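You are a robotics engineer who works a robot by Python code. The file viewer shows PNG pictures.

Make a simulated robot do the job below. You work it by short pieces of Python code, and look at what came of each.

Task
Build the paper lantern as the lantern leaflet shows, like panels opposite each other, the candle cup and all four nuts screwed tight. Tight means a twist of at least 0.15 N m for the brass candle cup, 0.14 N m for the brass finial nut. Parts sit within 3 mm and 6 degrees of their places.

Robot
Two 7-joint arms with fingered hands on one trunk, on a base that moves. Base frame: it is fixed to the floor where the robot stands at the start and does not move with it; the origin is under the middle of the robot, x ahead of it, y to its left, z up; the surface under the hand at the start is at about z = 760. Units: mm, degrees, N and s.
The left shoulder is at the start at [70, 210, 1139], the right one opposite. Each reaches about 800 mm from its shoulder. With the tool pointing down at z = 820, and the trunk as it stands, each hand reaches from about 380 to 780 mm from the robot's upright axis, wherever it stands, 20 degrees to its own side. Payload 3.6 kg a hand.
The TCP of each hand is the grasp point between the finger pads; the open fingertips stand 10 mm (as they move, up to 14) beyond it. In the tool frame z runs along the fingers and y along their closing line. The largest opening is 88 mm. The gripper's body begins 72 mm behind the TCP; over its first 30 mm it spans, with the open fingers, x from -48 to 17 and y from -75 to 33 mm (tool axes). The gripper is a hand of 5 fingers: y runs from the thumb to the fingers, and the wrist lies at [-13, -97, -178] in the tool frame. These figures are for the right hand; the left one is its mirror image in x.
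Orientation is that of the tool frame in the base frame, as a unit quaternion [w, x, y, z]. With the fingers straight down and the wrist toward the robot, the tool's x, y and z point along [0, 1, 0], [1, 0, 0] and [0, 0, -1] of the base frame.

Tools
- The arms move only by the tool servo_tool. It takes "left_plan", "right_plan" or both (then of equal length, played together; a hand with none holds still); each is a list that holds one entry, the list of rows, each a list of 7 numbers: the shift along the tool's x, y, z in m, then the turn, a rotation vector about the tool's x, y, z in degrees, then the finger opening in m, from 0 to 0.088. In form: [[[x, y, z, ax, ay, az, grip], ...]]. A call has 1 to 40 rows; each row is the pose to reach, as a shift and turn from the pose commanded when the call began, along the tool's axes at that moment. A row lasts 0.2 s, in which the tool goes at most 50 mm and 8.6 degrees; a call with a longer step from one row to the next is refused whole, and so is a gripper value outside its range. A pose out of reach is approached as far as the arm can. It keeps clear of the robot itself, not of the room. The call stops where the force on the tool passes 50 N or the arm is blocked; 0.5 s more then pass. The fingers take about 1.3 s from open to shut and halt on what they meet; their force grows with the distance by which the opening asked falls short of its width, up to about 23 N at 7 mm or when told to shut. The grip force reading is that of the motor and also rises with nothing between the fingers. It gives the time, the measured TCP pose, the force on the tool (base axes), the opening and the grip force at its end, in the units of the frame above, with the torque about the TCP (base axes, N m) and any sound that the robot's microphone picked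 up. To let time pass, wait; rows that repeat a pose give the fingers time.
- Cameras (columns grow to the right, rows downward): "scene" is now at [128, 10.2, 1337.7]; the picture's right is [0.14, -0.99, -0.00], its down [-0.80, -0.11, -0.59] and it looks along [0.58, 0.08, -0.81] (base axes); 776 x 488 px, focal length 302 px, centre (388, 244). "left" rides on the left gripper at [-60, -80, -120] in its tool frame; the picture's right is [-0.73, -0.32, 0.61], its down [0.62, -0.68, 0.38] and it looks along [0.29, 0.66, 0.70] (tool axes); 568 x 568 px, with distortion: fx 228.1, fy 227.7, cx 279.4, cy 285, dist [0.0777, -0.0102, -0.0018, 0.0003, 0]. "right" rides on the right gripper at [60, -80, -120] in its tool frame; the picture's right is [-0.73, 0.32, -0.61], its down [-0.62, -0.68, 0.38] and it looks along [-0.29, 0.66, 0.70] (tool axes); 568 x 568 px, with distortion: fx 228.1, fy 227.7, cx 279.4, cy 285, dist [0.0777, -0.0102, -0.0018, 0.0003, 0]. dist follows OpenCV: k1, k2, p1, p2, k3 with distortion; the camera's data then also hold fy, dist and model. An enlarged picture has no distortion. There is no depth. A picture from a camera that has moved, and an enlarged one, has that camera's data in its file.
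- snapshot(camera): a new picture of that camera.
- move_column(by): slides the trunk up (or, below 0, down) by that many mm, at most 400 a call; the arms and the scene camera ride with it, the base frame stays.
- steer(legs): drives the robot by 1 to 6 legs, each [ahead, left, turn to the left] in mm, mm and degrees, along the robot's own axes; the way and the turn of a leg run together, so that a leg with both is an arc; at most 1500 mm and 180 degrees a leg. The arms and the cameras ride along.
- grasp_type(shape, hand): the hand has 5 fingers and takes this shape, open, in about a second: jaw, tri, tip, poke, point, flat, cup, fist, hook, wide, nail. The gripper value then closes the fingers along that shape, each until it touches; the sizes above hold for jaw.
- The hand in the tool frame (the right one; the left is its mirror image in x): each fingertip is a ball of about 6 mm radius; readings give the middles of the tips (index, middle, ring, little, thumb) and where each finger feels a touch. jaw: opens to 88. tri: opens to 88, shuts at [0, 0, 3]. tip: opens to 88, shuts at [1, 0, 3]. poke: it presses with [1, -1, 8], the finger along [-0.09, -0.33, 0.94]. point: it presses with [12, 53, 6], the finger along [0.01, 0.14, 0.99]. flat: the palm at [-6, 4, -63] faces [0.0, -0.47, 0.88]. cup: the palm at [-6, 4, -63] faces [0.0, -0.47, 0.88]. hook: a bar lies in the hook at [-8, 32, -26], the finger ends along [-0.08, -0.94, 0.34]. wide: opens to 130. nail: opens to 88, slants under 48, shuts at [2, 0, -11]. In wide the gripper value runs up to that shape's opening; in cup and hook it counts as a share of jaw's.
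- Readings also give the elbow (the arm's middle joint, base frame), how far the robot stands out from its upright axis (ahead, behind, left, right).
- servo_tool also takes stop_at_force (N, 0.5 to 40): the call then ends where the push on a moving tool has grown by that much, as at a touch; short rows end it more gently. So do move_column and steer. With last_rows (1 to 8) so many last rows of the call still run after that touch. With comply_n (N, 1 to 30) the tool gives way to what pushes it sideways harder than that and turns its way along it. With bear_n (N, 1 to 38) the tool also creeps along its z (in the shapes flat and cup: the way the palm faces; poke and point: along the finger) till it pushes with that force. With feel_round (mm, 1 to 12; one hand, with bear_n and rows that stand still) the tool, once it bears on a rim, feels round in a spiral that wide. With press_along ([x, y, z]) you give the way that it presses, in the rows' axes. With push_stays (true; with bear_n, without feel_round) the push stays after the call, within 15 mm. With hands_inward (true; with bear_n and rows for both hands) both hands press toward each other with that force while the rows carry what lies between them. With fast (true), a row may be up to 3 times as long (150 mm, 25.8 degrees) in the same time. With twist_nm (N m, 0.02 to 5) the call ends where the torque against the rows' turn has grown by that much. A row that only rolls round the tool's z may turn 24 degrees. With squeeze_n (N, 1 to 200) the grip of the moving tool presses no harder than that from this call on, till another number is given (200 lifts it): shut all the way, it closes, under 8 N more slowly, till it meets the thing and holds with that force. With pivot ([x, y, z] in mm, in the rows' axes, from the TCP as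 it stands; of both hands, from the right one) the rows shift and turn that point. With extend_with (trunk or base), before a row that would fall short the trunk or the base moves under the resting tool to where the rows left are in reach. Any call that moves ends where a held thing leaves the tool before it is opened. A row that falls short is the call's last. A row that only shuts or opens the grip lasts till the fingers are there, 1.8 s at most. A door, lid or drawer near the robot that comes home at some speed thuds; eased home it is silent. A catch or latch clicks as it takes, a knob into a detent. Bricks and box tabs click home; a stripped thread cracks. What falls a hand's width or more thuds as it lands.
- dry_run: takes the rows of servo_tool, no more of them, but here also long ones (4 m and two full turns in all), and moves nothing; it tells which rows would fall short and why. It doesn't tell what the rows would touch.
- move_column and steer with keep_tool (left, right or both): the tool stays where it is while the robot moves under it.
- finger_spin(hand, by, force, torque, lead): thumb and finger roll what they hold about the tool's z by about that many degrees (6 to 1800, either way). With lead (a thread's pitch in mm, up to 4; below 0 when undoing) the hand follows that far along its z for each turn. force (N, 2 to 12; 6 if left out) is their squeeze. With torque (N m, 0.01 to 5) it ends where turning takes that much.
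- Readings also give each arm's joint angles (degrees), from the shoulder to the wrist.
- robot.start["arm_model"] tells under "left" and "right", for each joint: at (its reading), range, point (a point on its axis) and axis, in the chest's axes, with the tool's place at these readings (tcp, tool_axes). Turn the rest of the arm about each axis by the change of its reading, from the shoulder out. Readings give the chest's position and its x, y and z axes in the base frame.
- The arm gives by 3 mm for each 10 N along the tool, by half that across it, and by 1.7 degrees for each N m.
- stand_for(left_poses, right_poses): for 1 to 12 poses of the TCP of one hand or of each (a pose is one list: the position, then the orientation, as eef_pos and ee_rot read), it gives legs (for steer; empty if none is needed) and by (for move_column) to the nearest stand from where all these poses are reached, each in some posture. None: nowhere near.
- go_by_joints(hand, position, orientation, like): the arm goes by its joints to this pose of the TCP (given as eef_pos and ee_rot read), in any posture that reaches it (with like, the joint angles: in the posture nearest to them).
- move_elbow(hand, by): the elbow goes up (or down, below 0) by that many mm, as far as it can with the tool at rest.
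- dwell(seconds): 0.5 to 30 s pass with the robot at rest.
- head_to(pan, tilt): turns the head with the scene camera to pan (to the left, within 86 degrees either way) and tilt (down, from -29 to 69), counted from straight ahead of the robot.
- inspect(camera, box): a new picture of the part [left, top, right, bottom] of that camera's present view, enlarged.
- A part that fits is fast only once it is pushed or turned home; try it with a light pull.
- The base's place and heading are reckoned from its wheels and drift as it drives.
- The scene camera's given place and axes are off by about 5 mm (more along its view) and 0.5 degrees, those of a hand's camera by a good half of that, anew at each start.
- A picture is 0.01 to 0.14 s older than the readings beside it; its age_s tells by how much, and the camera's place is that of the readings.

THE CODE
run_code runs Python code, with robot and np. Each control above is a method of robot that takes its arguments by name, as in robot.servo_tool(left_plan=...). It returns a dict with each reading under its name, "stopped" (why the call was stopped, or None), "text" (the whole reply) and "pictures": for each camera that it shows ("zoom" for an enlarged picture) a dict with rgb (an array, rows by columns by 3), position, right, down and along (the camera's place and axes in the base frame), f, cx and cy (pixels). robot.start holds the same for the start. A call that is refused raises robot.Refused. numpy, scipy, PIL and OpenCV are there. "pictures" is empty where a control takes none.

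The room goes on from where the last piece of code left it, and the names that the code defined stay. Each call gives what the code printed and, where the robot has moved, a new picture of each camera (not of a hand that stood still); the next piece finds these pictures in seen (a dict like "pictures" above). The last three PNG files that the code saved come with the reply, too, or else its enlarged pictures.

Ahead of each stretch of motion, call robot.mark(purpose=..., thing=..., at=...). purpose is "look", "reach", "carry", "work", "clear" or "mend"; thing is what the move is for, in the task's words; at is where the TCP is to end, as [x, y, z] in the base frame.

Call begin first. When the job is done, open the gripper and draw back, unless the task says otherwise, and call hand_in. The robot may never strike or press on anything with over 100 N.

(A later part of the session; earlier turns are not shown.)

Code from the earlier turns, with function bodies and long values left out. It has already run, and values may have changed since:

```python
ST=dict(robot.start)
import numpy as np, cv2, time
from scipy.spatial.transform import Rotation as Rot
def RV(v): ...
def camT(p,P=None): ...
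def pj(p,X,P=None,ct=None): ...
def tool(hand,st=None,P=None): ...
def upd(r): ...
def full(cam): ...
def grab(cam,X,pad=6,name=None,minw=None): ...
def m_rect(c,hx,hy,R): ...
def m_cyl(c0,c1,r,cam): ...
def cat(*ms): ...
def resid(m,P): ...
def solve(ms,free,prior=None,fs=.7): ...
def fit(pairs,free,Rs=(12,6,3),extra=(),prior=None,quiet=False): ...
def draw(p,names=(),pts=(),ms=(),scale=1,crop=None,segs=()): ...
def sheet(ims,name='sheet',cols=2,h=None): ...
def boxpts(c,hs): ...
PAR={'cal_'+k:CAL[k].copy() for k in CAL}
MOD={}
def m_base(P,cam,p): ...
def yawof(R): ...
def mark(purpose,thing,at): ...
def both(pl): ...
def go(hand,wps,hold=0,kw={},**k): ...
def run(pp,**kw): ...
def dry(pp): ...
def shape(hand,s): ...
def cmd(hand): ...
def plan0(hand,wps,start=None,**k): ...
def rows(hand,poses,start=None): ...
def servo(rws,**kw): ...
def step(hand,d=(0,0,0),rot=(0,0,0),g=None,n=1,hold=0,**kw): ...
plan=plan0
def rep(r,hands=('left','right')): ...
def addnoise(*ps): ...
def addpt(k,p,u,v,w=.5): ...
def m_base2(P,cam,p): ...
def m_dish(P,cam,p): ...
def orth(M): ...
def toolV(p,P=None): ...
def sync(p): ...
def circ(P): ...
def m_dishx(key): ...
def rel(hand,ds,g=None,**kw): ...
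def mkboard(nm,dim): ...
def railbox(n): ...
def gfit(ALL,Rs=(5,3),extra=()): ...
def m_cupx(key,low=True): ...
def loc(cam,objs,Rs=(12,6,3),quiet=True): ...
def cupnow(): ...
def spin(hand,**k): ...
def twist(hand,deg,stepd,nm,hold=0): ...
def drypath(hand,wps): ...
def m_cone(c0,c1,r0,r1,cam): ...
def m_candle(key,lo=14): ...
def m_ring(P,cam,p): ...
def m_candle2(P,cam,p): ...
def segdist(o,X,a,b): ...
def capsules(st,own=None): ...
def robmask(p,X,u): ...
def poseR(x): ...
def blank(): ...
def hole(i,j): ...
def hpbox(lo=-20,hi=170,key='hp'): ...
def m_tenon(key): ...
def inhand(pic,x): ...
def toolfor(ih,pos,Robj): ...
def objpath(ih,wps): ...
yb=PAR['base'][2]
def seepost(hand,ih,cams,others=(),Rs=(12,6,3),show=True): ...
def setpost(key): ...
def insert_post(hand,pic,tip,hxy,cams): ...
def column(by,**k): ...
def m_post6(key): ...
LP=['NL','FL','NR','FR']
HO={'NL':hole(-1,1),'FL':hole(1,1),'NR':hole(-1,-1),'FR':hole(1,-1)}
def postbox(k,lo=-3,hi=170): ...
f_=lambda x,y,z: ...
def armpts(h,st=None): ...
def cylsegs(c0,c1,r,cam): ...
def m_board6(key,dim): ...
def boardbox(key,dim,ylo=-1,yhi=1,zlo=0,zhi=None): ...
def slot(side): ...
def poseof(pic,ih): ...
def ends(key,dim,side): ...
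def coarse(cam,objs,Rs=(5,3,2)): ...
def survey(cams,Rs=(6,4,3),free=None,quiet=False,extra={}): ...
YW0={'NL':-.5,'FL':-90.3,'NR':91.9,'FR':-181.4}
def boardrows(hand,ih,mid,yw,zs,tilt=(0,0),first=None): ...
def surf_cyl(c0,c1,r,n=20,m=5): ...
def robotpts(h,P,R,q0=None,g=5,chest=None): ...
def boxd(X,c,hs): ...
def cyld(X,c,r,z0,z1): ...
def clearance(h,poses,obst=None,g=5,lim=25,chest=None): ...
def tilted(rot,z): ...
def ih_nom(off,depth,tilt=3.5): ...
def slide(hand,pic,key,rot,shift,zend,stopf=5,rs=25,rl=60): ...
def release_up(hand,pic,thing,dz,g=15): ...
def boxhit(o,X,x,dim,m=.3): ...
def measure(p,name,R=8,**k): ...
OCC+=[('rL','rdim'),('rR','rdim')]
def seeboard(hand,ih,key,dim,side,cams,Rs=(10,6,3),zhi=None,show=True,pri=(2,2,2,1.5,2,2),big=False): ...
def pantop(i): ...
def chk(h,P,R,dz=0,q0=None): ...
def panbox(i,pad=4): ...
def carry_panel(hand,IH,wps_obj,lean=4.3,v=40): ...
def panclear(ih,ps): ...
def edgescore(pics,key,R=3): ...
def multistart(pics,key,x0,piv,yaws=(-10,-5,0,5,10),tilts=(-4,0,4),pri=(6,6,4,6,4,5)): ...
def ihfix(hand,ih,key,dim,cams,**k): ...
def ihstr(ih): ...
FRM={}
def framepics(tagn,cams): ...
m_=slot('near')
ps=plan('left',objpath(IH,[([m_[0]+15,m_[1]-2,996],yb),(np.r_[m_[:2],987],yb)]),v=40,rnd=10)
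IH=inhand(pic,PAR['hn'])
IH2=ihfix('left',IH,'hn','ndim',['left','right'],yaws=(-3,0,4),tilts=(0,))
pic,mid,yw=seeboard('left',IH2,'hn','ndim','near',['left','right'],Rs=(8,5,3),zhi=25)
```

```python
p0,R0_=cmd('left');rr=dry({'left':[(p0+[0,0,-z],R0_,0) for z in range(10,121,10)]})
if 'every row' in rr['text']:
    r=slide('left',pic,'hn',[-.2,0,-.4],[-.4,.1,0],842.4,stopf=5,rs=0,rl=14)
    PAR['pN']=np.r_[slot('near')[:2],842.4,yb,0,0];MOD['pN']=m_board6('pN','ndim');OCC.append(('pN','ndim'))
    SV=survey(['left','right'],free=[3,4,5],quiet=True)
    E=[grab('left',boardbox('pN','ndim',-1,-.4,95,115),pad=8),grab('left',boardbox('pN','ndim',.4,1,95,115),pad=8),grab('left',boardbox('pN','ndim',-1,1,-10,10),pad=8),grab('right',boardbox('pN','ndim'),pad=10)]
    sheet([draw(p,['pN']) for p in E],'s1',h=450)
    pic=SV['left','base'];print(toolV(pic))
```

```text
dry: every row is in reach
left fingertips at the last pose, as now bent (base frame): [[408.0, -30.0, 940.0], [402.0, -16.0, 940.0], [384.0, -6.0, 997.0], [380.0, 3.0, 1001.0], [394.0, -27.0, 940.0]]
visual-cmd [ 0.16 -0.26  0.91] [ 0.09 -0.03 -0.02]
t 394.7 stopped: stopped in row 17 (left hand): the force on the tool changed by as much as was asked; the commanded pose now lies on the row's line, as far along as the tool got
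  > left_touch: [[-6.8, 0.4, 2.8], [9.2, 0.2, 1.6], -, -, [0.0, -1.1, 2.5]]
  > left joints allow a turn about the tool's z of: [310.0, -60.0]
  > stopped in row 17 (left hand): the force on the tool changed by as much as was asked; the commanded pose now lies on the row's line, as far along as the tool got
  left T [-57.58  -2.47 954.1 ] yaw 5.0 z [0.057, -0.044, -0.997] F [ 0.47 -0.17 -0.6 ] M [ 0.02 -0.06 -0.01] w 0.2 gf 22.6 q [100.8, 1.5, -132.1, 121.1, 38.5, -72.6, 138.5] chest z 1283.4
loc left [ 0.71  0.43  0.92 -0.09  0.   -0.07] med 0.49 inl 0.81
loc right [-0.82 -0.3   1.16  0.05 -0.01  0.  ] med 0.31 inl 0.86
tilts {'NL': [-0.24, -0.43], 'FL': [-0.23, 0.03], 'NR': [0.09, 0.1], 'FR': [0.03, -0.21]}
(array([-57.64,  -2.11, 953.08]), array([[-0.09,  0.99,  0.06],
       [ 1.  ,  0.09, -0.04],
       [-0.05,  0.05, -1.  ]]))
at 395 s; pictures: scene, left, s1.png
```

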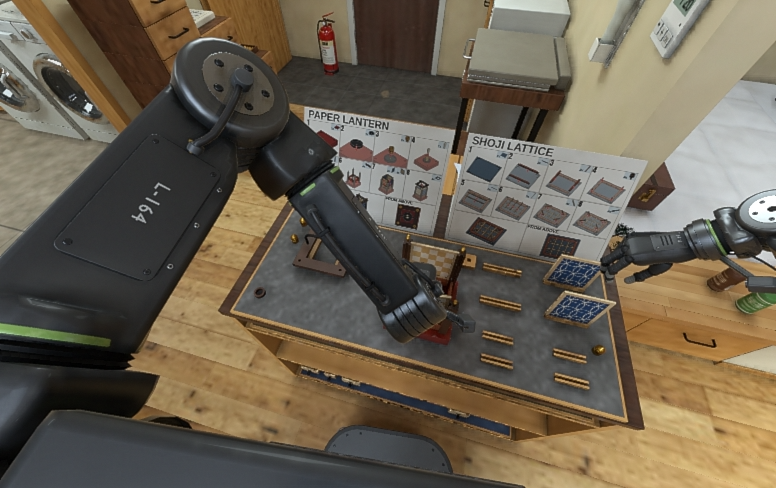

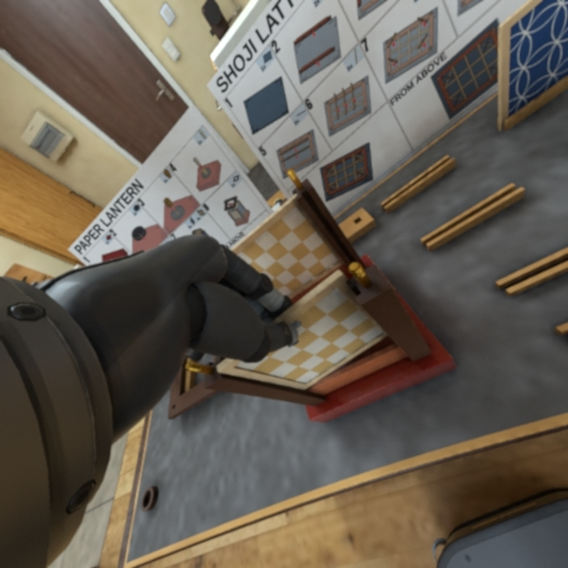

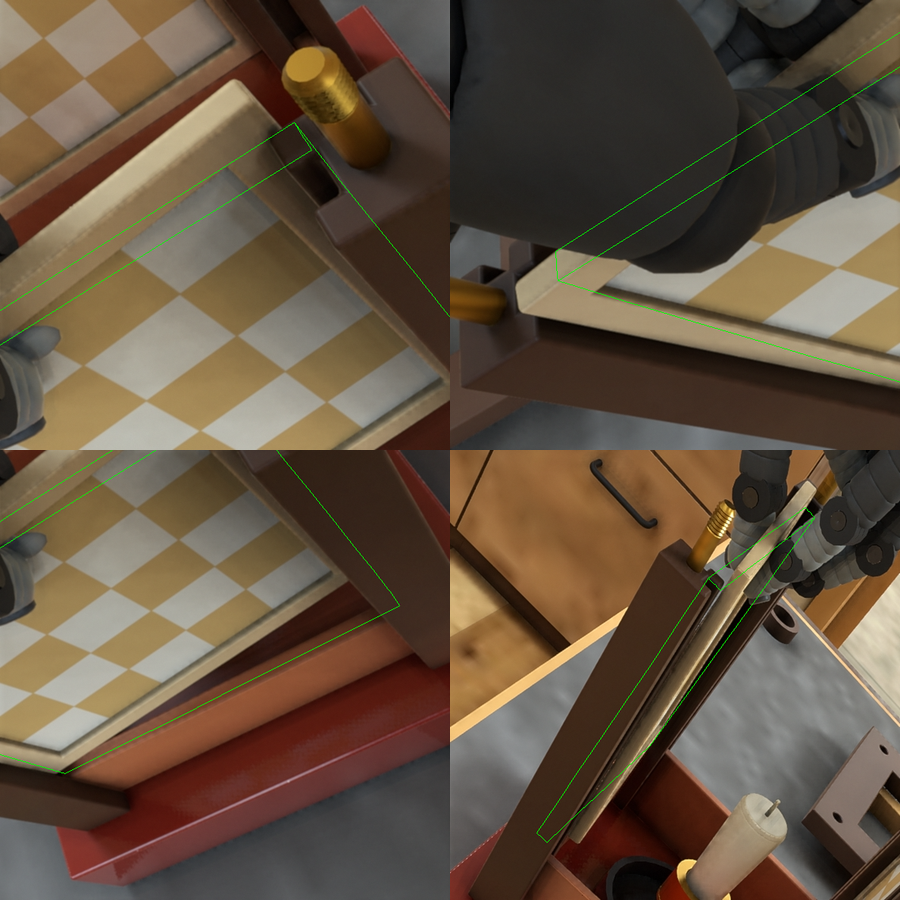

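```python
OCC.pop()
IH2=ihfix('left',IH,'hn','ndim',['left','right'],yaws=(-5,0,5,10),tilts=(-4,0,4),pri=(8,8,8,8,6,6));print(ihstr(IH2))
E=[grab('left',boardbox('hn','ndim',-1,-.4,85,115),pad=8),grab('left',boardbox('hn','ndim',.4,1,85,115),pad=8),grab('left',boardbox('hn','ndim',-1,1,-10,115),pad=8),grab('right',boardbox('hn','ndim',-1,1,70,115),pad=10),grab('right',boardbox('hn','ndim',-1,-.5,-5,30),pad=10),grab('left',boxpts(tool('left')[0],[12,18,15]),pad=6)]
sheet([draw(p,['hn','NL','NR']) for p in E],'s1',cols=3,h=520)
sheet([draw(p) for p in E],'s2',cols=3,h=520)
print(ST['left_fingertips'])
```

```text
loc left [ 0.95 -1.2   2.82 -0.26  0.03 -0.03] med 0.55 inl 0.74
loc right [-1.41 -0.37  0.96  0.05  0.07 -0.02] med 0.34 inl 0.85
tilts {'NL': [-0.54, -0.54], 'FL': [-0.71, 0.0], 'NR': [0.08, -0.01], 'FR': [0.07, -0.31]}
  97 [-54.84  -5.25 845.17   4.75  -1.38  -2.07]
  96 [-52.33  -2.97 846.67   6.46   1.46  -3.53]
  92 [-54.44  -4.89 839.47   4.62  -0.92  -2.56]
  85 [-49.83   0.49 839.53   7.26   1.87  -2.44]
pos [  2.19  -4.8  106.96] yaw -0.27 tilt [1.17 0.94]
[[-6.9, 2.5, 3.7], [9.2, 2.7, 2.1], [21.0, -4.4, -54.2], [31.3, -4.4, -59.2], [-0.6, -3.6, 1.4]]
at 395 s; pictures: s1.png, s2.png
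```

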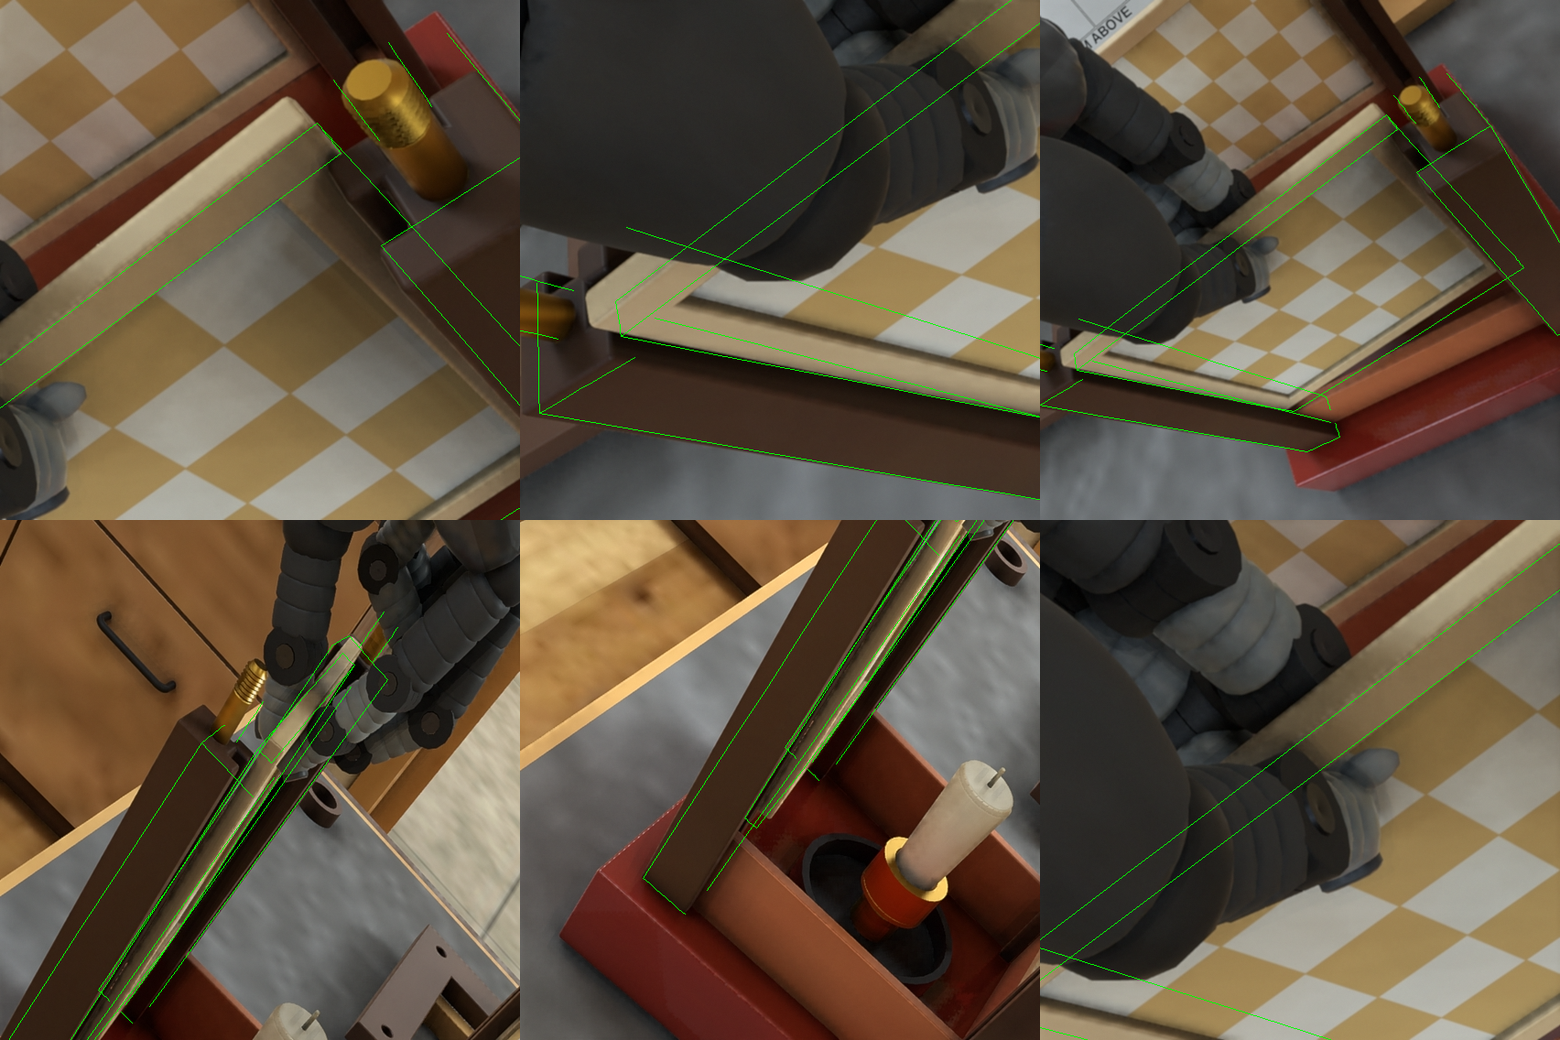

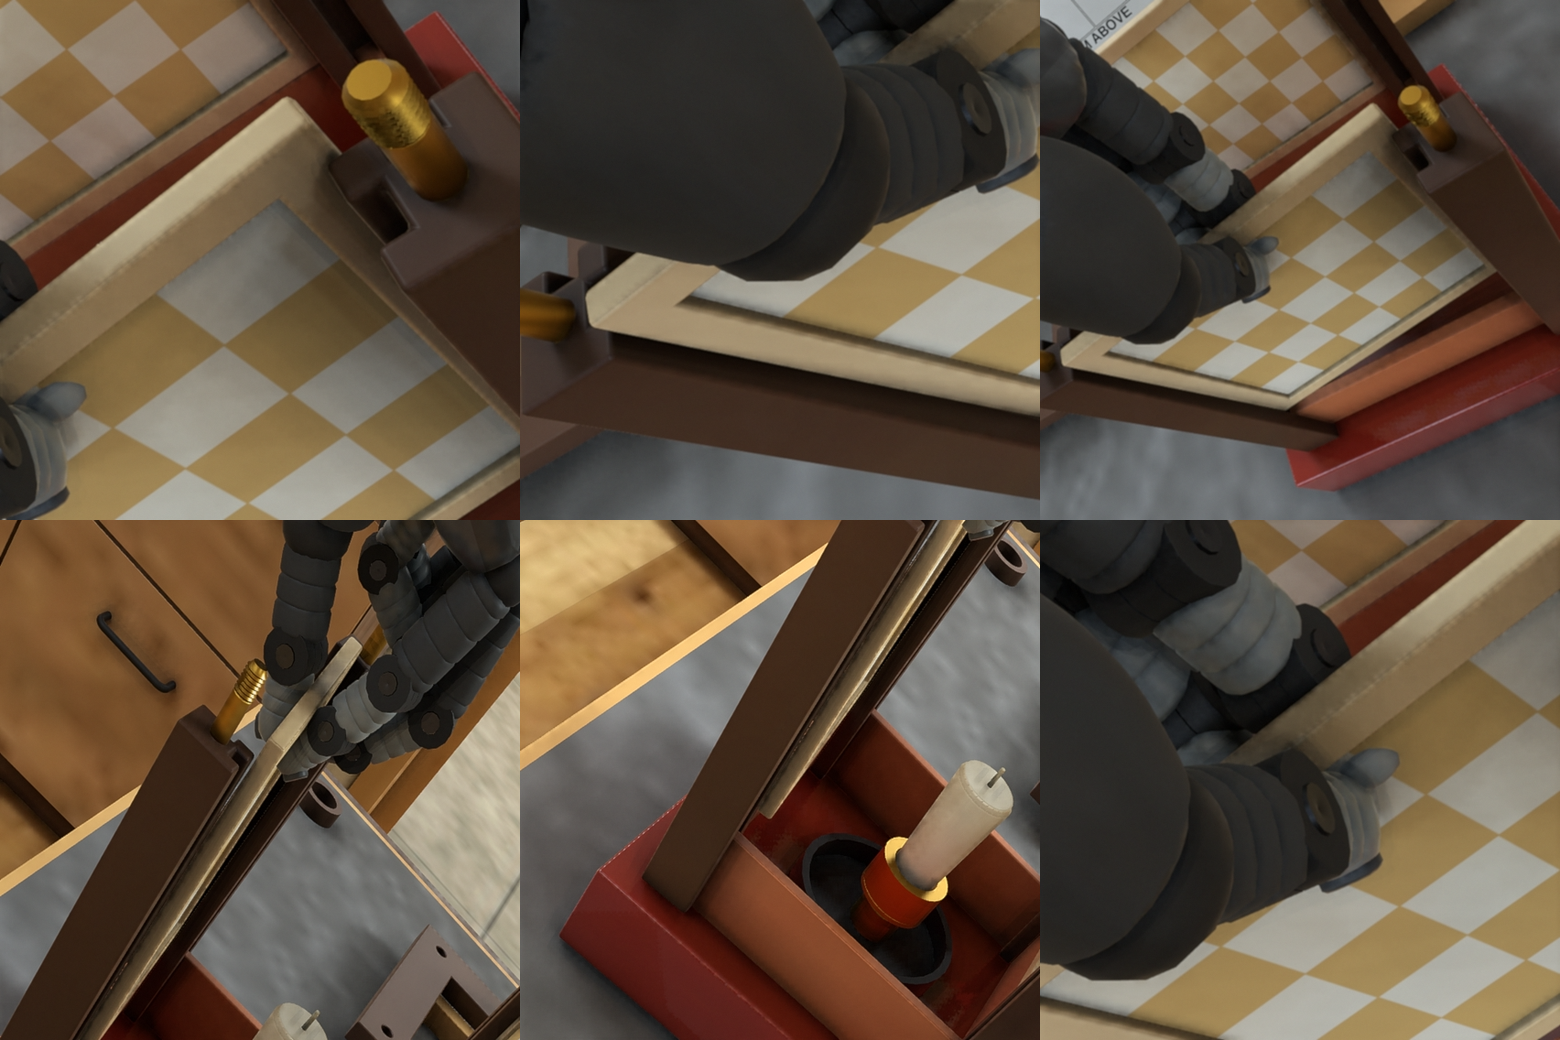

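```python
print(r['text'])
cams=['left','right','scene']
for k in LP: PAR[k]=np.r_[HO[k]+[0,0,.2],YW0[k],0,0]
PAR['NR'][4:]=[.8,-1.2];PAR['NL'][4:]=[-.3,-.5]
PB={}
for c in cams:
    F=full(c);k=addnoise(F)[0];PAR[k]=np.zeros(6)
    PB[c,'base']=grab(c,boxpts([0,-3,809],[80,80,1]))
    for q in LP:
        for nm,(lo,hi) in dict(all=(-3,170),top=(125,172)).items():
            X=postbox(q,lo,hi);ct=camT(F)
            if np.any((X-ct[0])@ct[1][:,2]<15):continue
            uv=pj(F,X).mean(0)
            if 10<uv[0]<F['rgb'].shape[1]-10 and 10<uv[1]<F['rgb'].shape[0]-10:PB[c,q,nm]=grab(c,X,pad=5)
    PB[c,'pan2']=grab(c,panbox(2)) if c!='left' else None;PB[c,'pan3']=grab(c,panbox(3)) if c!='left' else None
PB={k:v for k,v in PB.items() if v is not None}
PAR['hn']=np.array([-52,-3,848.5,7,0,-2.5])
OCC.append(('hn','ndim'))
prs=[(p,k[1]) for k,p in PB.items()]
nk=addnoise(*PB.values());fr={k:None for k in nk};fr.update({k:None for k in LP})
pr={k:(np.r_[HO[k]+[0,0,.2],YW0[k],0,0],[.5,.5,1.5,1.5,1.5,1.5]) for k in LP};pr.update({k:(np.zeros(6),[1.,1.,1.,.12,.12,.12]) for k in nk})
ms=fit(prs,fr,Rs=(14,10,6,3),prior=pr)
OCC.pop()
sheet([draw(PB[k],['base']+LP) for k in PB if k[1] in('NR','NL','base') and k[0]!='scene'],'s1',cols=5,h=380)
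```

```text
time_s: 394.7
left_eef_pos: [401.0, -24.4, 954.1]
left_ee_rot: [0.035, 0.541, 0.84, 0.009]
left_wrist_force: [0.5, 0.0, -0.6]
left_moment: [0.04, -0.05, -0.01]
left_width: 0.2
left_gripper_force: 22.6
left_shape: tri
left_fingertips: [[-6.9, 2.5, 3.7], [9.2, 2.7, 2.1], [21.0, -4.4, -54.2], [31.3, -4.4, -59.2], [-0.6, -3.6, 1.4]]
left_touch: [[-6.8, 0.4, 2.8], [9.2, 0.2, 1.6], -, -, [0.0, -1.1, 2.5]]
left_joint angles: [100.8, 1.5, -132.1, 121.1, 38.5, -72.6, 138.5]
left_elbow: [275.7, 169.3, 1323.0]
right_eef_pos: [619.4, -309.0, 996.8]
right_ee_rot: [-0.003, -0.171, 0.985, 0.004]
right_wrist_force: [-0.1, 0.3, -0.7]
right_moment: [0.04, 0.0, 0.01]
right_width: 19.9
right_gripper_force: 0.0
right_shape: tri
right_fingertips: [[8.4, 16.0, 3.9], [-7.2, 15.3, 2.7], [-21.1, -6.4, -46.4], [-31.2, -6.0, -51.8], [-0.6, -17.1, 3.6]]
right_joint angles: [59.0, 72.5, -69.5, 82.0, 120.2, -72.4, -83.7]
right_elbow: [410.3, -536.7, 1231.2]
left joints allow a turn about the tool's z of: [310.0, -60.0]
trunk travel left (down, up): [-820.0, 120.0]
robot x, y, heading: [31.4, -176.6, 26.9]
stands out: [521.0, 267.0, 275.0, 565.0]
chest position: [34.9, -178.1, 1283.4]
chest axes: [[0.8927, 0.4506, -0.0028], [-0.4506, 0.8927, 0.0016], [0.0033, -0.0001, 1.0]]
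head pan, tilt: [7.8, 53.9]
stopped in row 17 (left hand): the force on the tool changed by as much as was asked; the commanded pose now lies on the row's line, as far along as the tool got
fit med 0.25 px
  n_left_100 [ 0.83  0.1  -0.07 -0.06 -0.1  -0.05] +- [0.26 0.33 0.2  0.06 0.06 0.05]
  n_right_100 [ 1.24  0.18  0.06  0.09 -0.23 -0.09] +- [0.24 0.2  0.09 0.03 0.04 0.03]
  n_scene_100 [-1.06 -1.07  0.33  0.    0.03 -0.1 ] +- [0.54 0.62 0.53 0.05 0.05 0.03]
  NL [-60.04  55.44 809.4   -0.92  -2.06  -0.3 ] +- [0.12 0.22 0.23 0.27 0.18 0.08]
  FL [ 57.08  55.36 808.99 -91.    -1.57   0.14] +- [0.16 0.26 0.21 0.31 0.16 0.08]
  NR [-59.68 -61.23 810.27  91.22   0.49  -2.3 ] +- [0.11 0.13 0.15 0.2  0.07 0.06]
  FR [  57.78  -61.13  810.25 -180.15    0.05   -0.09] +- [0.12 0.12 0.15 0.27 0.06 0.07]
at 395 s; pictures: s1.png
```

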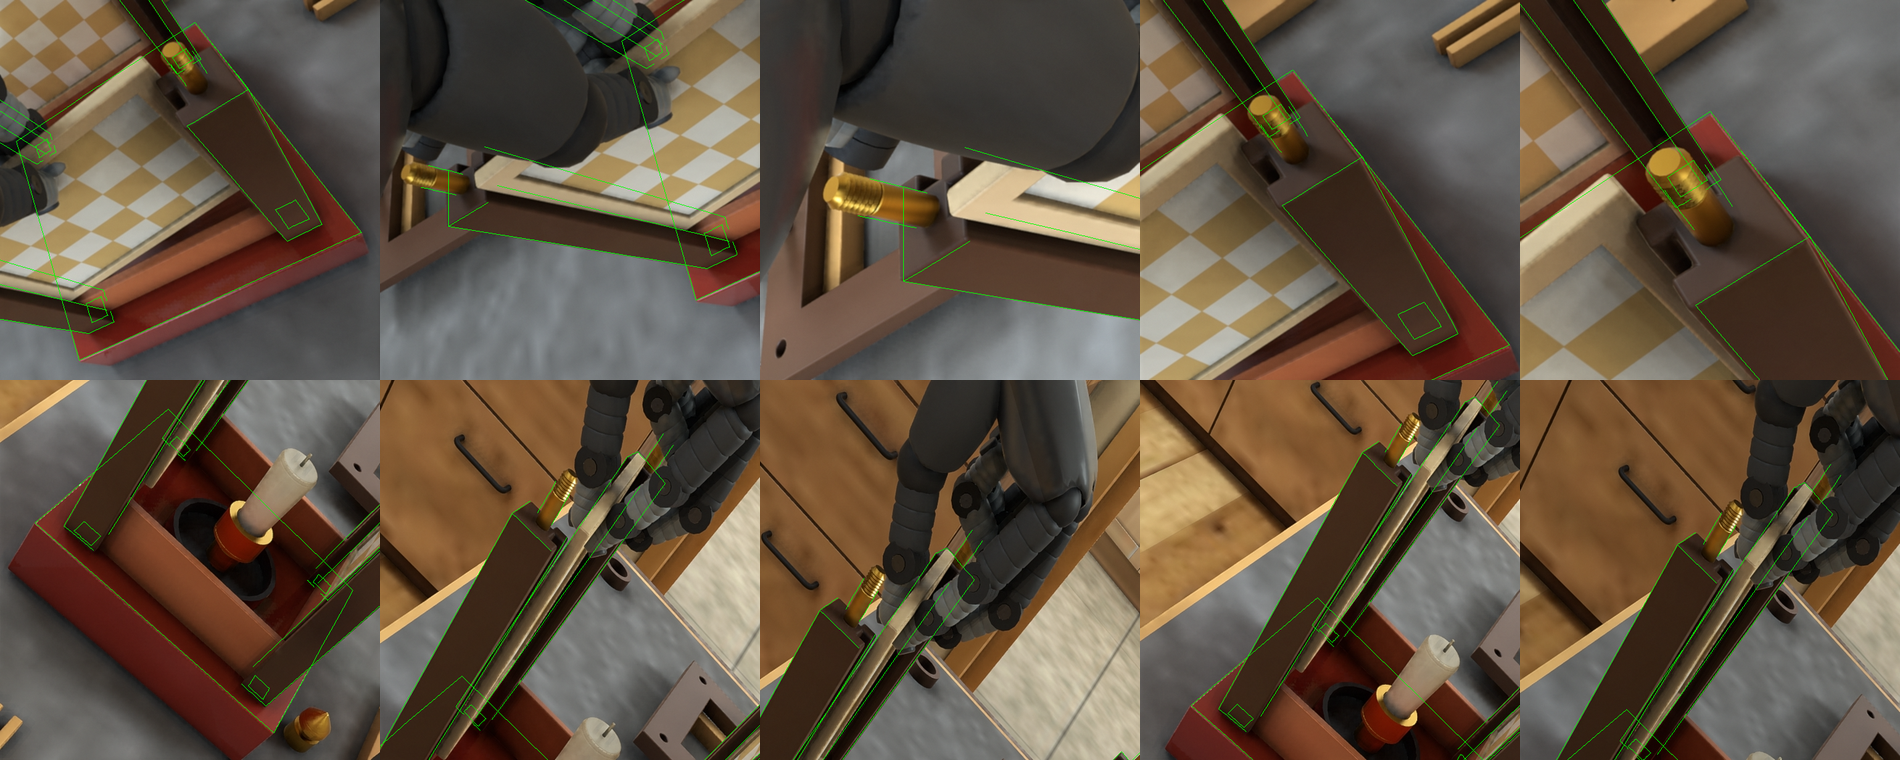

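```python
s_=568/520
def cor(sx,sy,sz): return lambda P:(P['hn'][:3]+poseR(P['hn'])@np.array([sx*2.4,sy*52.3,sz*115.]))[None]
pts=[(E[0],cor(1,-1,1),(287,97)),(E[0],cor(-1,-1,1),(309,118)),(E[1],cor(1,1,1),(67,295)),(E[1],cor(-1,1,1),(72,331)),(E[2],cor(-1,1,0),(247,409)),(E[4],cor(1,-1,0),(250,298)),(E[3],cor(1,-1,1),(283,228))]
ex=[dict(p=p,pt=f,uv=np.array(uv)*s_,w=.5) for p,f,uv in pts]
solve(ex,['hn'],fs=3.);print(PAR['hn'],[resid(m,PAR).round(1) for m in ex])
ms=fit([(p,'hn') for p in E[:5]],['hn'],Rs=(8,5,3),prior={'hn':(PAR['hn'].copy(),[2,2,2,2,2,2])})
IHx=inhand(E[0],PAR['hn']);print(ihstr(IHx),toolV(E[0]))
x=PAR['hn'];R=poseR(x)
for sy in(-1,1):
    for z in(0,115):print(sy,z,x[:3]+R@[0,sy*52.5,z])
for k in LP:print(k,PAR[k][:3]+poseR(PAR[k])[:,2]*149.2)
sheet([draw(p,['hn']) for p in E],'s1',cols=3,h=450)
```

```text
[-54.86  -3.63 851.06   6.25  -0.76  -2.56] [array([-0.5, -2.1]), array([0.4, 2.1]), array([0.1, 0.1]), array([ 0.5, -0.3]), array([-0.7,  0.7]), array([0.2, 0. ]), array([ 0.2, -0.4])]
fit med 0.50 px
  hn [-55.12  -2.96 851.31   5.36  -0.39  -2.2 ] +- [0.04 0.12 0.09 0.04 0.07 0.04]
pos [  4.17  -2.79 102.64] yaw 0.36 tilt [2.14 0.96] (array([-57.96,  -2.5 , 954.03]), array([[-0.09,  0.99,  0.06],
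       [ 1.  ,  0.09, -0.04],
       [-0.05,  0.05, -1.  ]]))
-1 0 [-50.23 -55.23 851.85]
-1 115 [-54.64 -54.45 966.76]
1 0 [-60.01  49.31 850.76]
1 115 [-64.42  50.09 965.67]
NL [-60.82  60.79 958.51]
FL [ 57.45  59.44 958.13]
NR [-65.67 -62.51 959.35]
FR [ 57.55 -61.27 959.45]
at 395 s; pictures: s1.png
```

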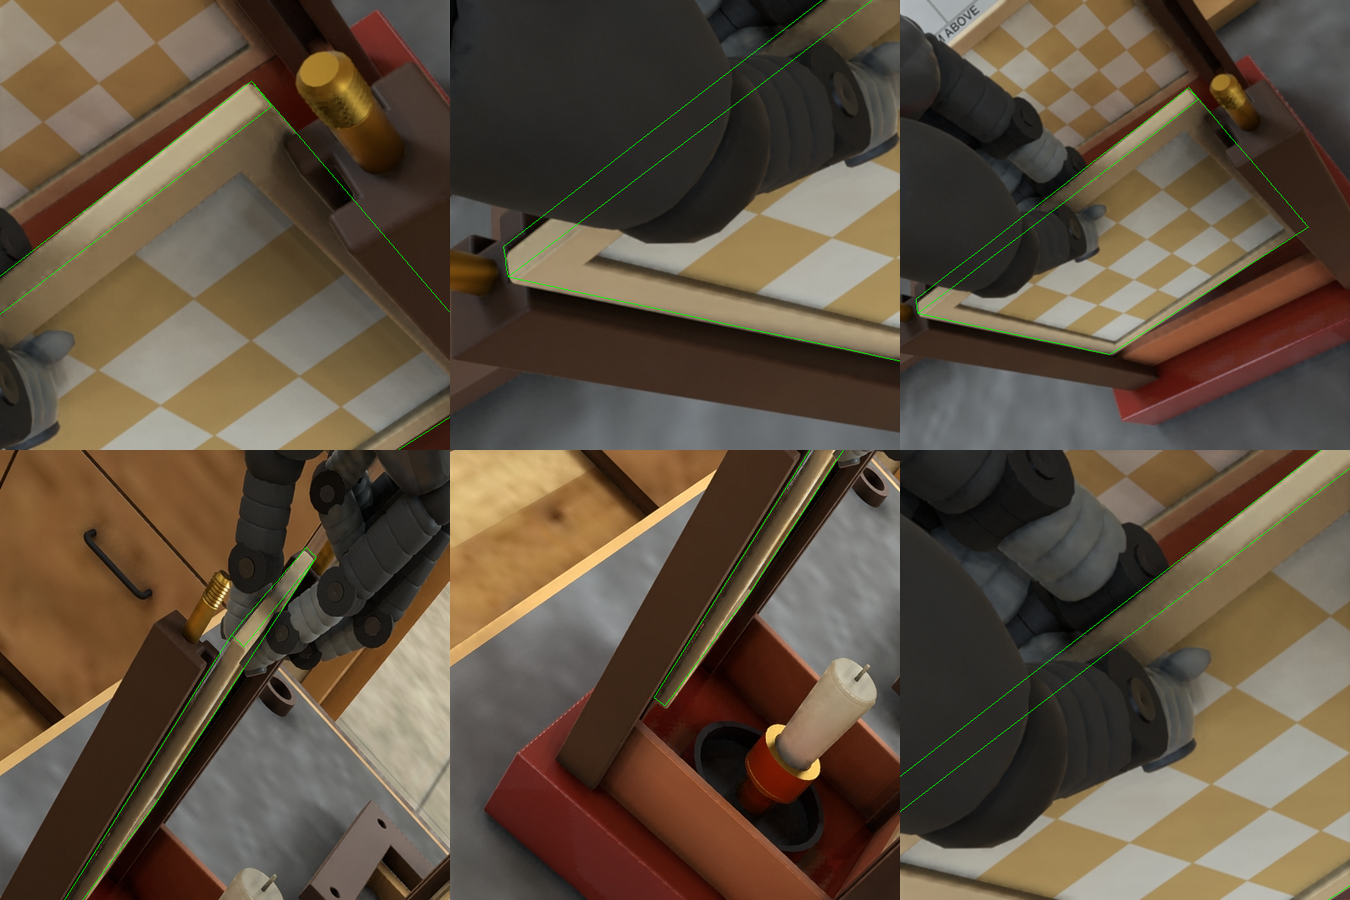

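```python
sync(E[0]);P,R=cmd('left');IH=IHx
Q=RV([.3,2.2,1.7]);ps=[(P,R,0),(P,R,0)]
for z,f in[(1,.5),(3,1)]+[(z,1) for z in(10,22,36,50,64,78,92,104,112)]:
    ps.append((P+np.array([5.3,0,0])*f+[0,0,z],RV(np.array([.3,2.2,1.7])*f)@R,0))
mark('mend','chequered panel',P+[5,0,112])
r=run({'left':ps},stop_at_force=4,squeeze_n=8);print(ST['left_fingertips'])
for k in LP: PAR[k]=np.r_[HO[k]+[0,0,.2],YW0[k],0,0]
IH2=ihfix('left',IH,'hn','ndim',['left','right'],yaws=(-5,0,5),tilts=(-3,0,3));print(ihstr(IH2))
pic,mid,yw=seeboard('left',IH2,'hn','ndim','near',['left','right'],Rs=(8,5,3),zhi=25)
print(ihstr(inhand(pic,PAR['hn'])))
```

```text
visual-cmd [-0.38 -0.03 -0.07] [ 0.1  -0.06  0.07]
t 400.6 stopped: None
  > left_touch: [[-7.1, -2.5, 0.6], [7.9, 0.5, 3.1], -, -, [0.3, -2.0, 1.3]]
  > left joints allow a turn about the tool's z of: [80.0, -90.0]
  left T [ -52.26   -2.13 1064.6 ] yaw 7.0 z [0.019, -0.033, -0.999] F [ 0.57  0.12 -0.9 ] M [-0.02  0.01 -0.03] w 0.2 gf 8.0 q [115.9, 8.1, -119.6, 126.4, 59.4, -71.8, 127.4] chest z 1283.0
   read-cmd [ 0.4   0.37 -1.43  0.15  0.12  0.26]
[[-8.0, 2.2, 2.9], [8.0, 4.7, 3.4], [21.0, -4.4, -54.2], [31.3, -4.4, -59.2], [0.2, -5.9, 3.2]]
loc left [ 0.49 -1.68  1.8   0.01 -0.14 -0.21] med 0.16 inl 0.93
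loc right [ 0.45  0.6   1.07  0.15 -0.15 -0.02] med 0.25 inl 0.89
tilts {'NL': [-0.18, 0.06], 'FL': [-0.26, 0.03], 'NR': [0.12, -0.04], 'FR': [0.02, 0.09]}
  104 [-47.66  -3.71 958.61   1.46  -2.62  -1.89]
  94 [-52.53  -3.78 965.66   7.73  -2.68  -1.54]
  92 [-47.28  -2.67 956.66   8.54  -2.61  -1.83]
  91 [-48.79  -2.74 961.45  11.54  -2.69  -1.92]
pos [  1.96   1.75 106.31] yaw -5.76 tilt [-0.77 -0.55]
loc left [ 0.39 -1.78  1.88 -0.01 -0.12 -0.2 ] med 0.16 inl 0.94
loc right [ 0.23  0.47  0.89  0.12 -0.13  0.  ] med 0.24 inl 0.90
tilts {'NL': [-0.19, 0.09], 'FL': [-0.27, 0.05], 'NR': [0.13, -0.06], 'FR': [0.01, 0.08]}
predicted [-47.59  -3.68 958.63   1.49  -2.62  -1.87]
  left board 137 med 0.32;  left fix 1123 med 0.18;  right board 206 med 0.11;  right fix 1008 med 0.22;
 noise [array([ 0.51, -2.16,  2.9 , -0.12, -0.07, -0.21]), array([ 0.63,  1.52,  0.91,  0.23, -0.18,  0.03])] tilts {'NL': [-0.02, 0.14], 'FL': [-0.3, 0.15], 'NR': [0.12, 0.04], 'FR': [-0.04, 0.25]}
  hn [-47.56  -3.64 957.93   1.49  -2.65  -1.76] +- [0.11 0.19 0.11 0.04 0.08 0.06]
  end [-46.23 -56.05 960.39] to groove [-11.98  -0.05  -1.79]
  end [-48.89  48.76 955.46] to groove [-9.79  0.1   3.14]
pos [  2.01   1.39 106.19] yaw -5.77 tilt [-0.77 -0.56]
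at 401 s; pictures: scene, left, s1.png
```

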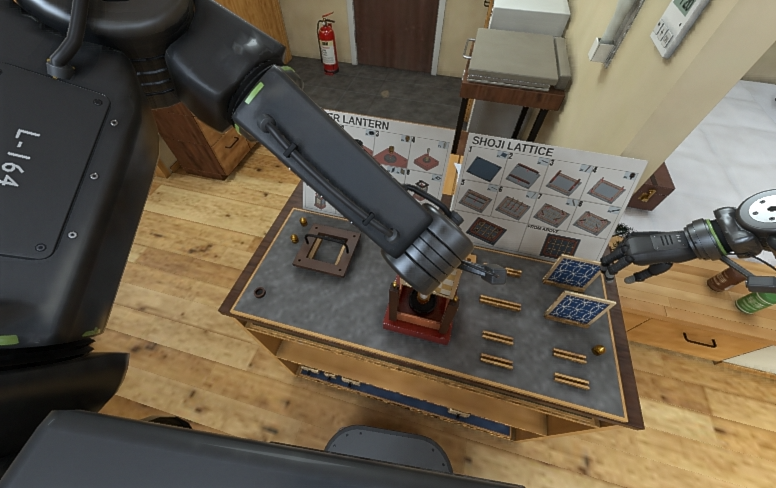

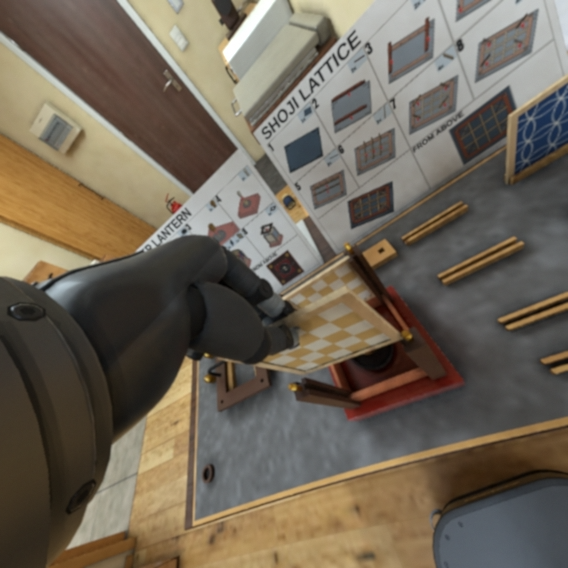

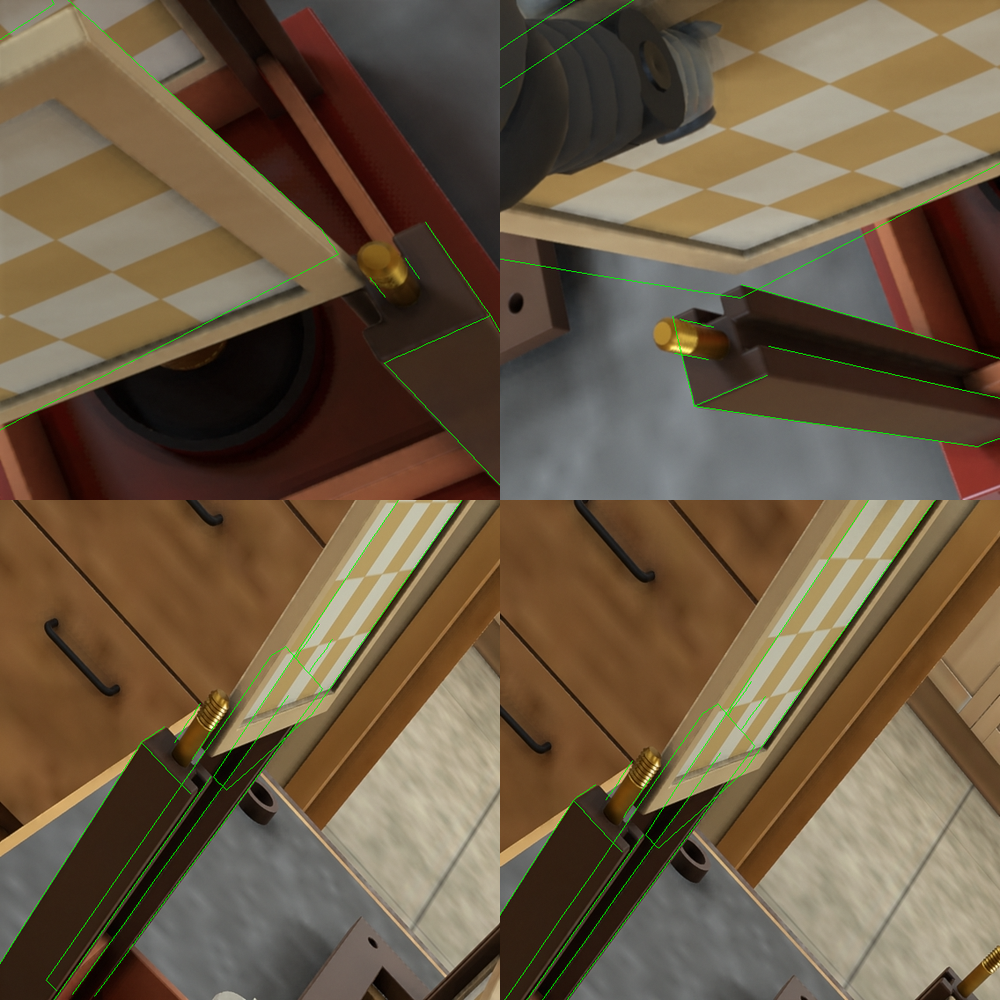

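```python
IH2=ihfix('left',IH,'hn','ndim',['left','right','scene'],yaws=(-19,-15,-11),tilts=(-3,0,3));print(ihstr(IH2))
pic,mid,yw=seeboard('left',IH2,'hn','ndim','near',['left','right'],Rs=(8,5,3),zhi=25)
print(ihstr(inhand(pic,PAR['hn'])))
E=[grab('left',boxpts(tool('left')[0],[12,18,15]),pad=6),grab('right',boxpts(tool('left')[0],[15,25,20]),pad=6),grab('left',boardbox('hn','ndim'),pad=6)]
sheet([draw(p,['hn']) for p in E],'s2',cols=3,h=500)
```

```text
loc left [ 0.39 -1.79  2.21 -0.02 -0.1  -0.2 ] med 0.16 inl 0.93
loc right [ 0.33  0.51  0.86  0.12 -0.14  0.  ] med 0.24 inl 0.90
loc scene [-0.03  0.6   1.2   0.06 -0.01 -0.02] med 0.25 inl 0.87
tilts {'NL': [-0.14, 0.1], 'FL': [-0.27, 0.06], 'NR': [0.11, -0.05], 'FR': [-0.02, 0.1]}
  135 [-50.33  -5.8  961.88  -4.39  -2.69  -2.03]
  133 [-50.33  -5.79 961.89  -4.35  -2.68  -2.05]
  132 [-50.34  -5.79 961.89  -4.33  -2.68  -2.05]
  105 [-47.74  -6.04 962.05  -7.62  -2.77  -1.81]
pos [  0.03  -1.28 102.79] yaw -11.60 tilt [-0.84 -0.74]
loc left [ 0.42 -1.8   1.92 -0.01 -0.13 -0.2 ] med 0.16 inl 0.94
loc right [ 0.25  0.49  0.92  0.13 -0.14 -0.  ] med 0.24 inl 0.90
tilts {'NL': [-0.18, 0.09], 'FL': [-0.27, 0.05], 'NR': [0.13, -0.06], 'FR': [0.01, 0.08]}
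predicted [-50.42  -5.86 962.12  -4.34  -2.67  -2.06]
  left board 213 med 0.18;  left fix 1147 med 0.16;  right board 248 med 0.13;  right fix 997 med 0.21;
 noise [array([ 0.29, -2.33,  1.91, -0.08, -0.11, -0.2 ]), array([ 0.54,  0.77,  1.05,  0.15, -0.17,  0.01])] tilts {'NL': [-0.2, 0.15], 'FL': [-0.27, 0.09], 'NR': [0.17, 0.02], 'FR': [0.02, 0.15]}
  hn [-49.94  -5.77 962.14  -4.7   -2.56  -1.98] +- [0.11 0.18 0.08 0.03 0.07 0.05]
  end [-54.27 -58.02 964.33] to groove [-3.98  2.09 -5.72]
  end [-45.6   46.49 959.95] to groove [-13.06   2.54  -1.35]
pos [  0.18  -0.91 103.  ] yaw -11.95 tilt [-0.75 -0.74]
at 401 s; pictures: s1.png, s2.png
```

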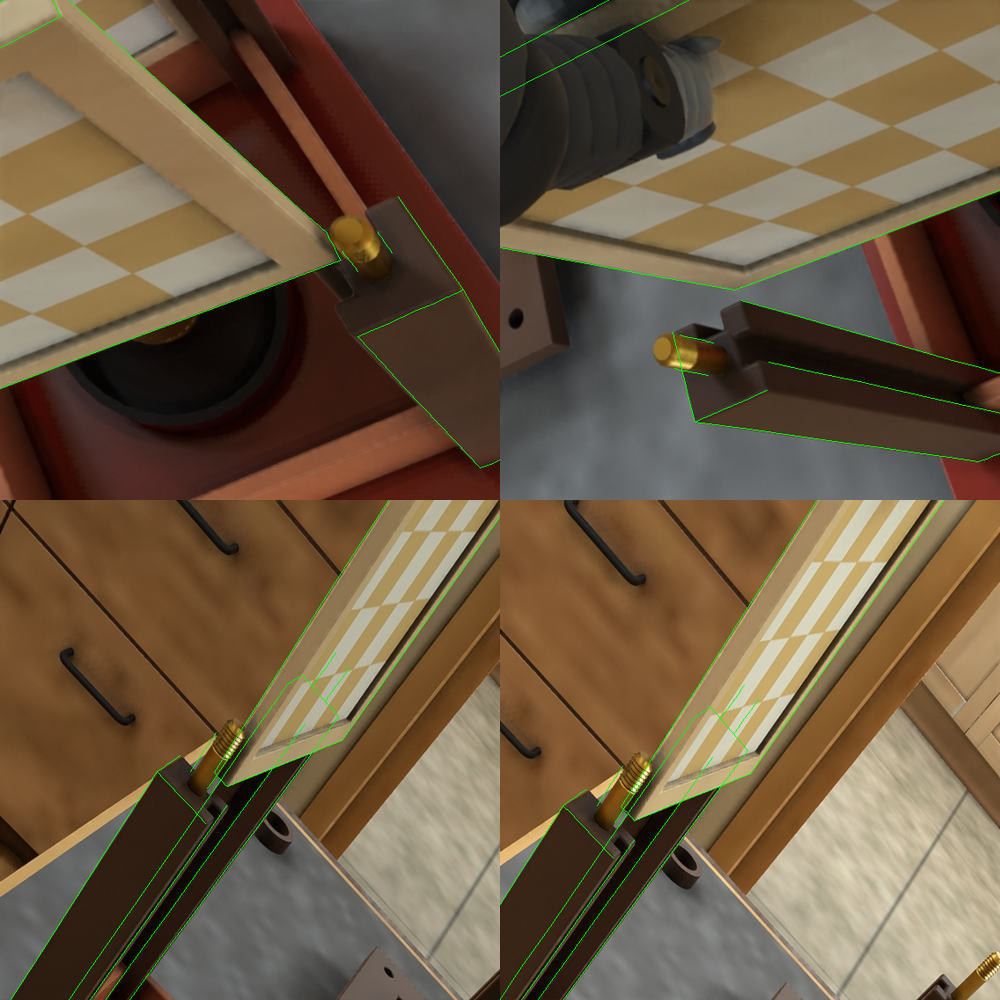

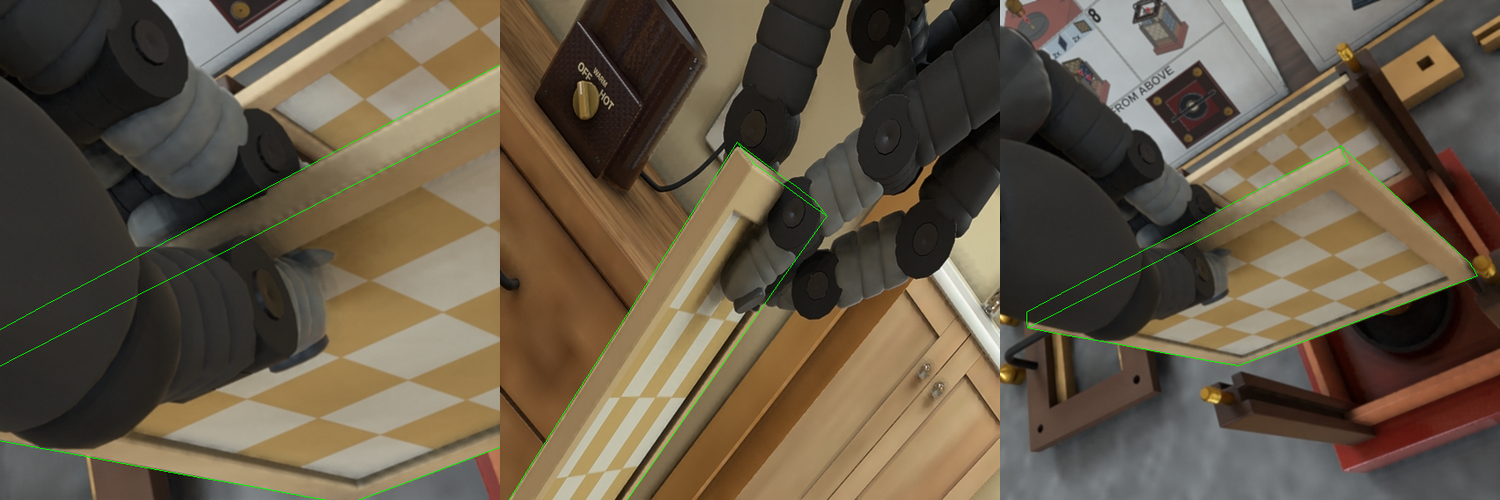

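```python
IH=inhand(pic,PAR['hn']);sync(pic);P,R=cmd('left')
tg=boardrows('left',IH,mid,yw,[963.5,963])
half=((P+tg[0][0])/2+[0,0,1.5],RV(np.degrees(Rot.from_matrix(tg[0][1]@R.T).as_rotvec())*.5)@R,0)
r=run({'left':[half]+tg},stop_at_force=3);print(ST['left_fingertips'])
IH2=ihfix('left',IH,'hn','ndim',['left','right','scene'],yaws=(-4,0,4,8,12),tilts=(-3,0,3));print(ihstr(IH2))
pic,mid,yw=seeboard('left',IH2,'hn','ndim','near',['left','right'],Rs=(8,5,3),zhi=25)
print(ihstr(inhand(pic,PAR['hn'])))
```

```text
visual-cmd [ 1.57  0.12 -0.94] [0.14 0.07 0.54]
t 401.9 stopped: None
  > left_touch: [[-7.3, -1.1, 0.9], [8.1, 0.7, 3.0], -, -, [0.5, -1.7, 0.8]]
  > left joints allow a turn about the tool's z of: [80.0, -70.0]
  left T [ -58.14   -3.44 1067.1 ] yaw 11.7 z [-0.015, 0.008, -1.0] F [0.86 0.33 1.  ] M [-0.    0.02  0.04] w 0.2 gf 8.4 q [119.2, 3.4, -120.3, 124.0, 67.6, -72.0, 129.6] chest z 1283.6
   read-cmd [-2.19  1.02  1.13 -0.12 -0.01 -0.53]
[[-8.0, 2.2, 2.9], [8.0, 4.7, 3.4], [21.0, -4.4, -54.2], [31.3, -4.4, -59.2], [0.8, -6.2, 2.4]]
loc left [ 1.58 -0.4   1.02  0.04 -0.13 -0.17] med 0.22 inl 0.95
loc right [ 0.56  0.8   0.7   0.12 -0.2   0.01] med 0.24 inl 0.90
loc scene [-0.02  0.17  1.33  0.02  0.01 -0.04] med 0.20 inl 0.86
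tilts {'NL': [-0.18, 0.12], 'FL': [-0.28, 0.1], 'NR': [0.03, -0.03], 'FR': [-0.03, -0.0]}
  159 [-59.51  -3.09 962.94   1.72   0.02   0.28]
  159 [-59.51  -3.09 962.94   1.72   0.02   0.28]
  159 [-59.51  -3.09 962.94   1.72   0.02   0.28]
  115 [-60.25  -3.05 963.96   2.64   0.14   0.18]
pos [  0.35  -1.76 103.2 ] yaw -10.13 tilt [-0.54 -0.26]
loc left [ 1.44 -0.77  1.24 -0.03 -0.09 -0.16] med 0.18 inl 0.94
loc right [ 0.29  0.59  0.62  0.1  -0.17  0.02] med 0.25 inl 0.90
tilts {'NL': [-0.16, 0.15], 'FL': [-0.25, 0.1], 'NR': [0.03, 0.05], 'FR': [-0.04, -0.03]}
predicted [-59.35  -3.09 962.92   1.74   0.01   0.34]
  left board 219 med 0.23;  left fix 1251 med 0.17;  right board 242 med 0.46;  right fix 1060 med 0.22;
 noise [array([ 1.67, -0.53,  0.97,  0.01, -0.15, -0.2 ]), array([ 0.27,  0.8 ,  0.38,  0.11, -0.19,  0.05])] tilts {'NL': [-0.16, 0.11], 'FL': [-0.31, 0.11], 'NR': [0.05, 0.01], 'FR': [-0.04, -0.03]}
  hn [-59.37  -2.99 963.28   1.61   0.15   0.14] +- [0.11 0.18 0.1  0.04 0.07 0.05]
  end [-57.89 -55.45 963.14] to groove [-0.41 -0.38 -4.54]
  end [-60.84  49.47 963.42] to groove [ 2.08 -0.34 -4.82]
pos [  0.51  -1.58 102.89] yaw -10.29 tilt [-0.45 -0.41]
at 402 s; pictures: scene, left, s1.png
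```

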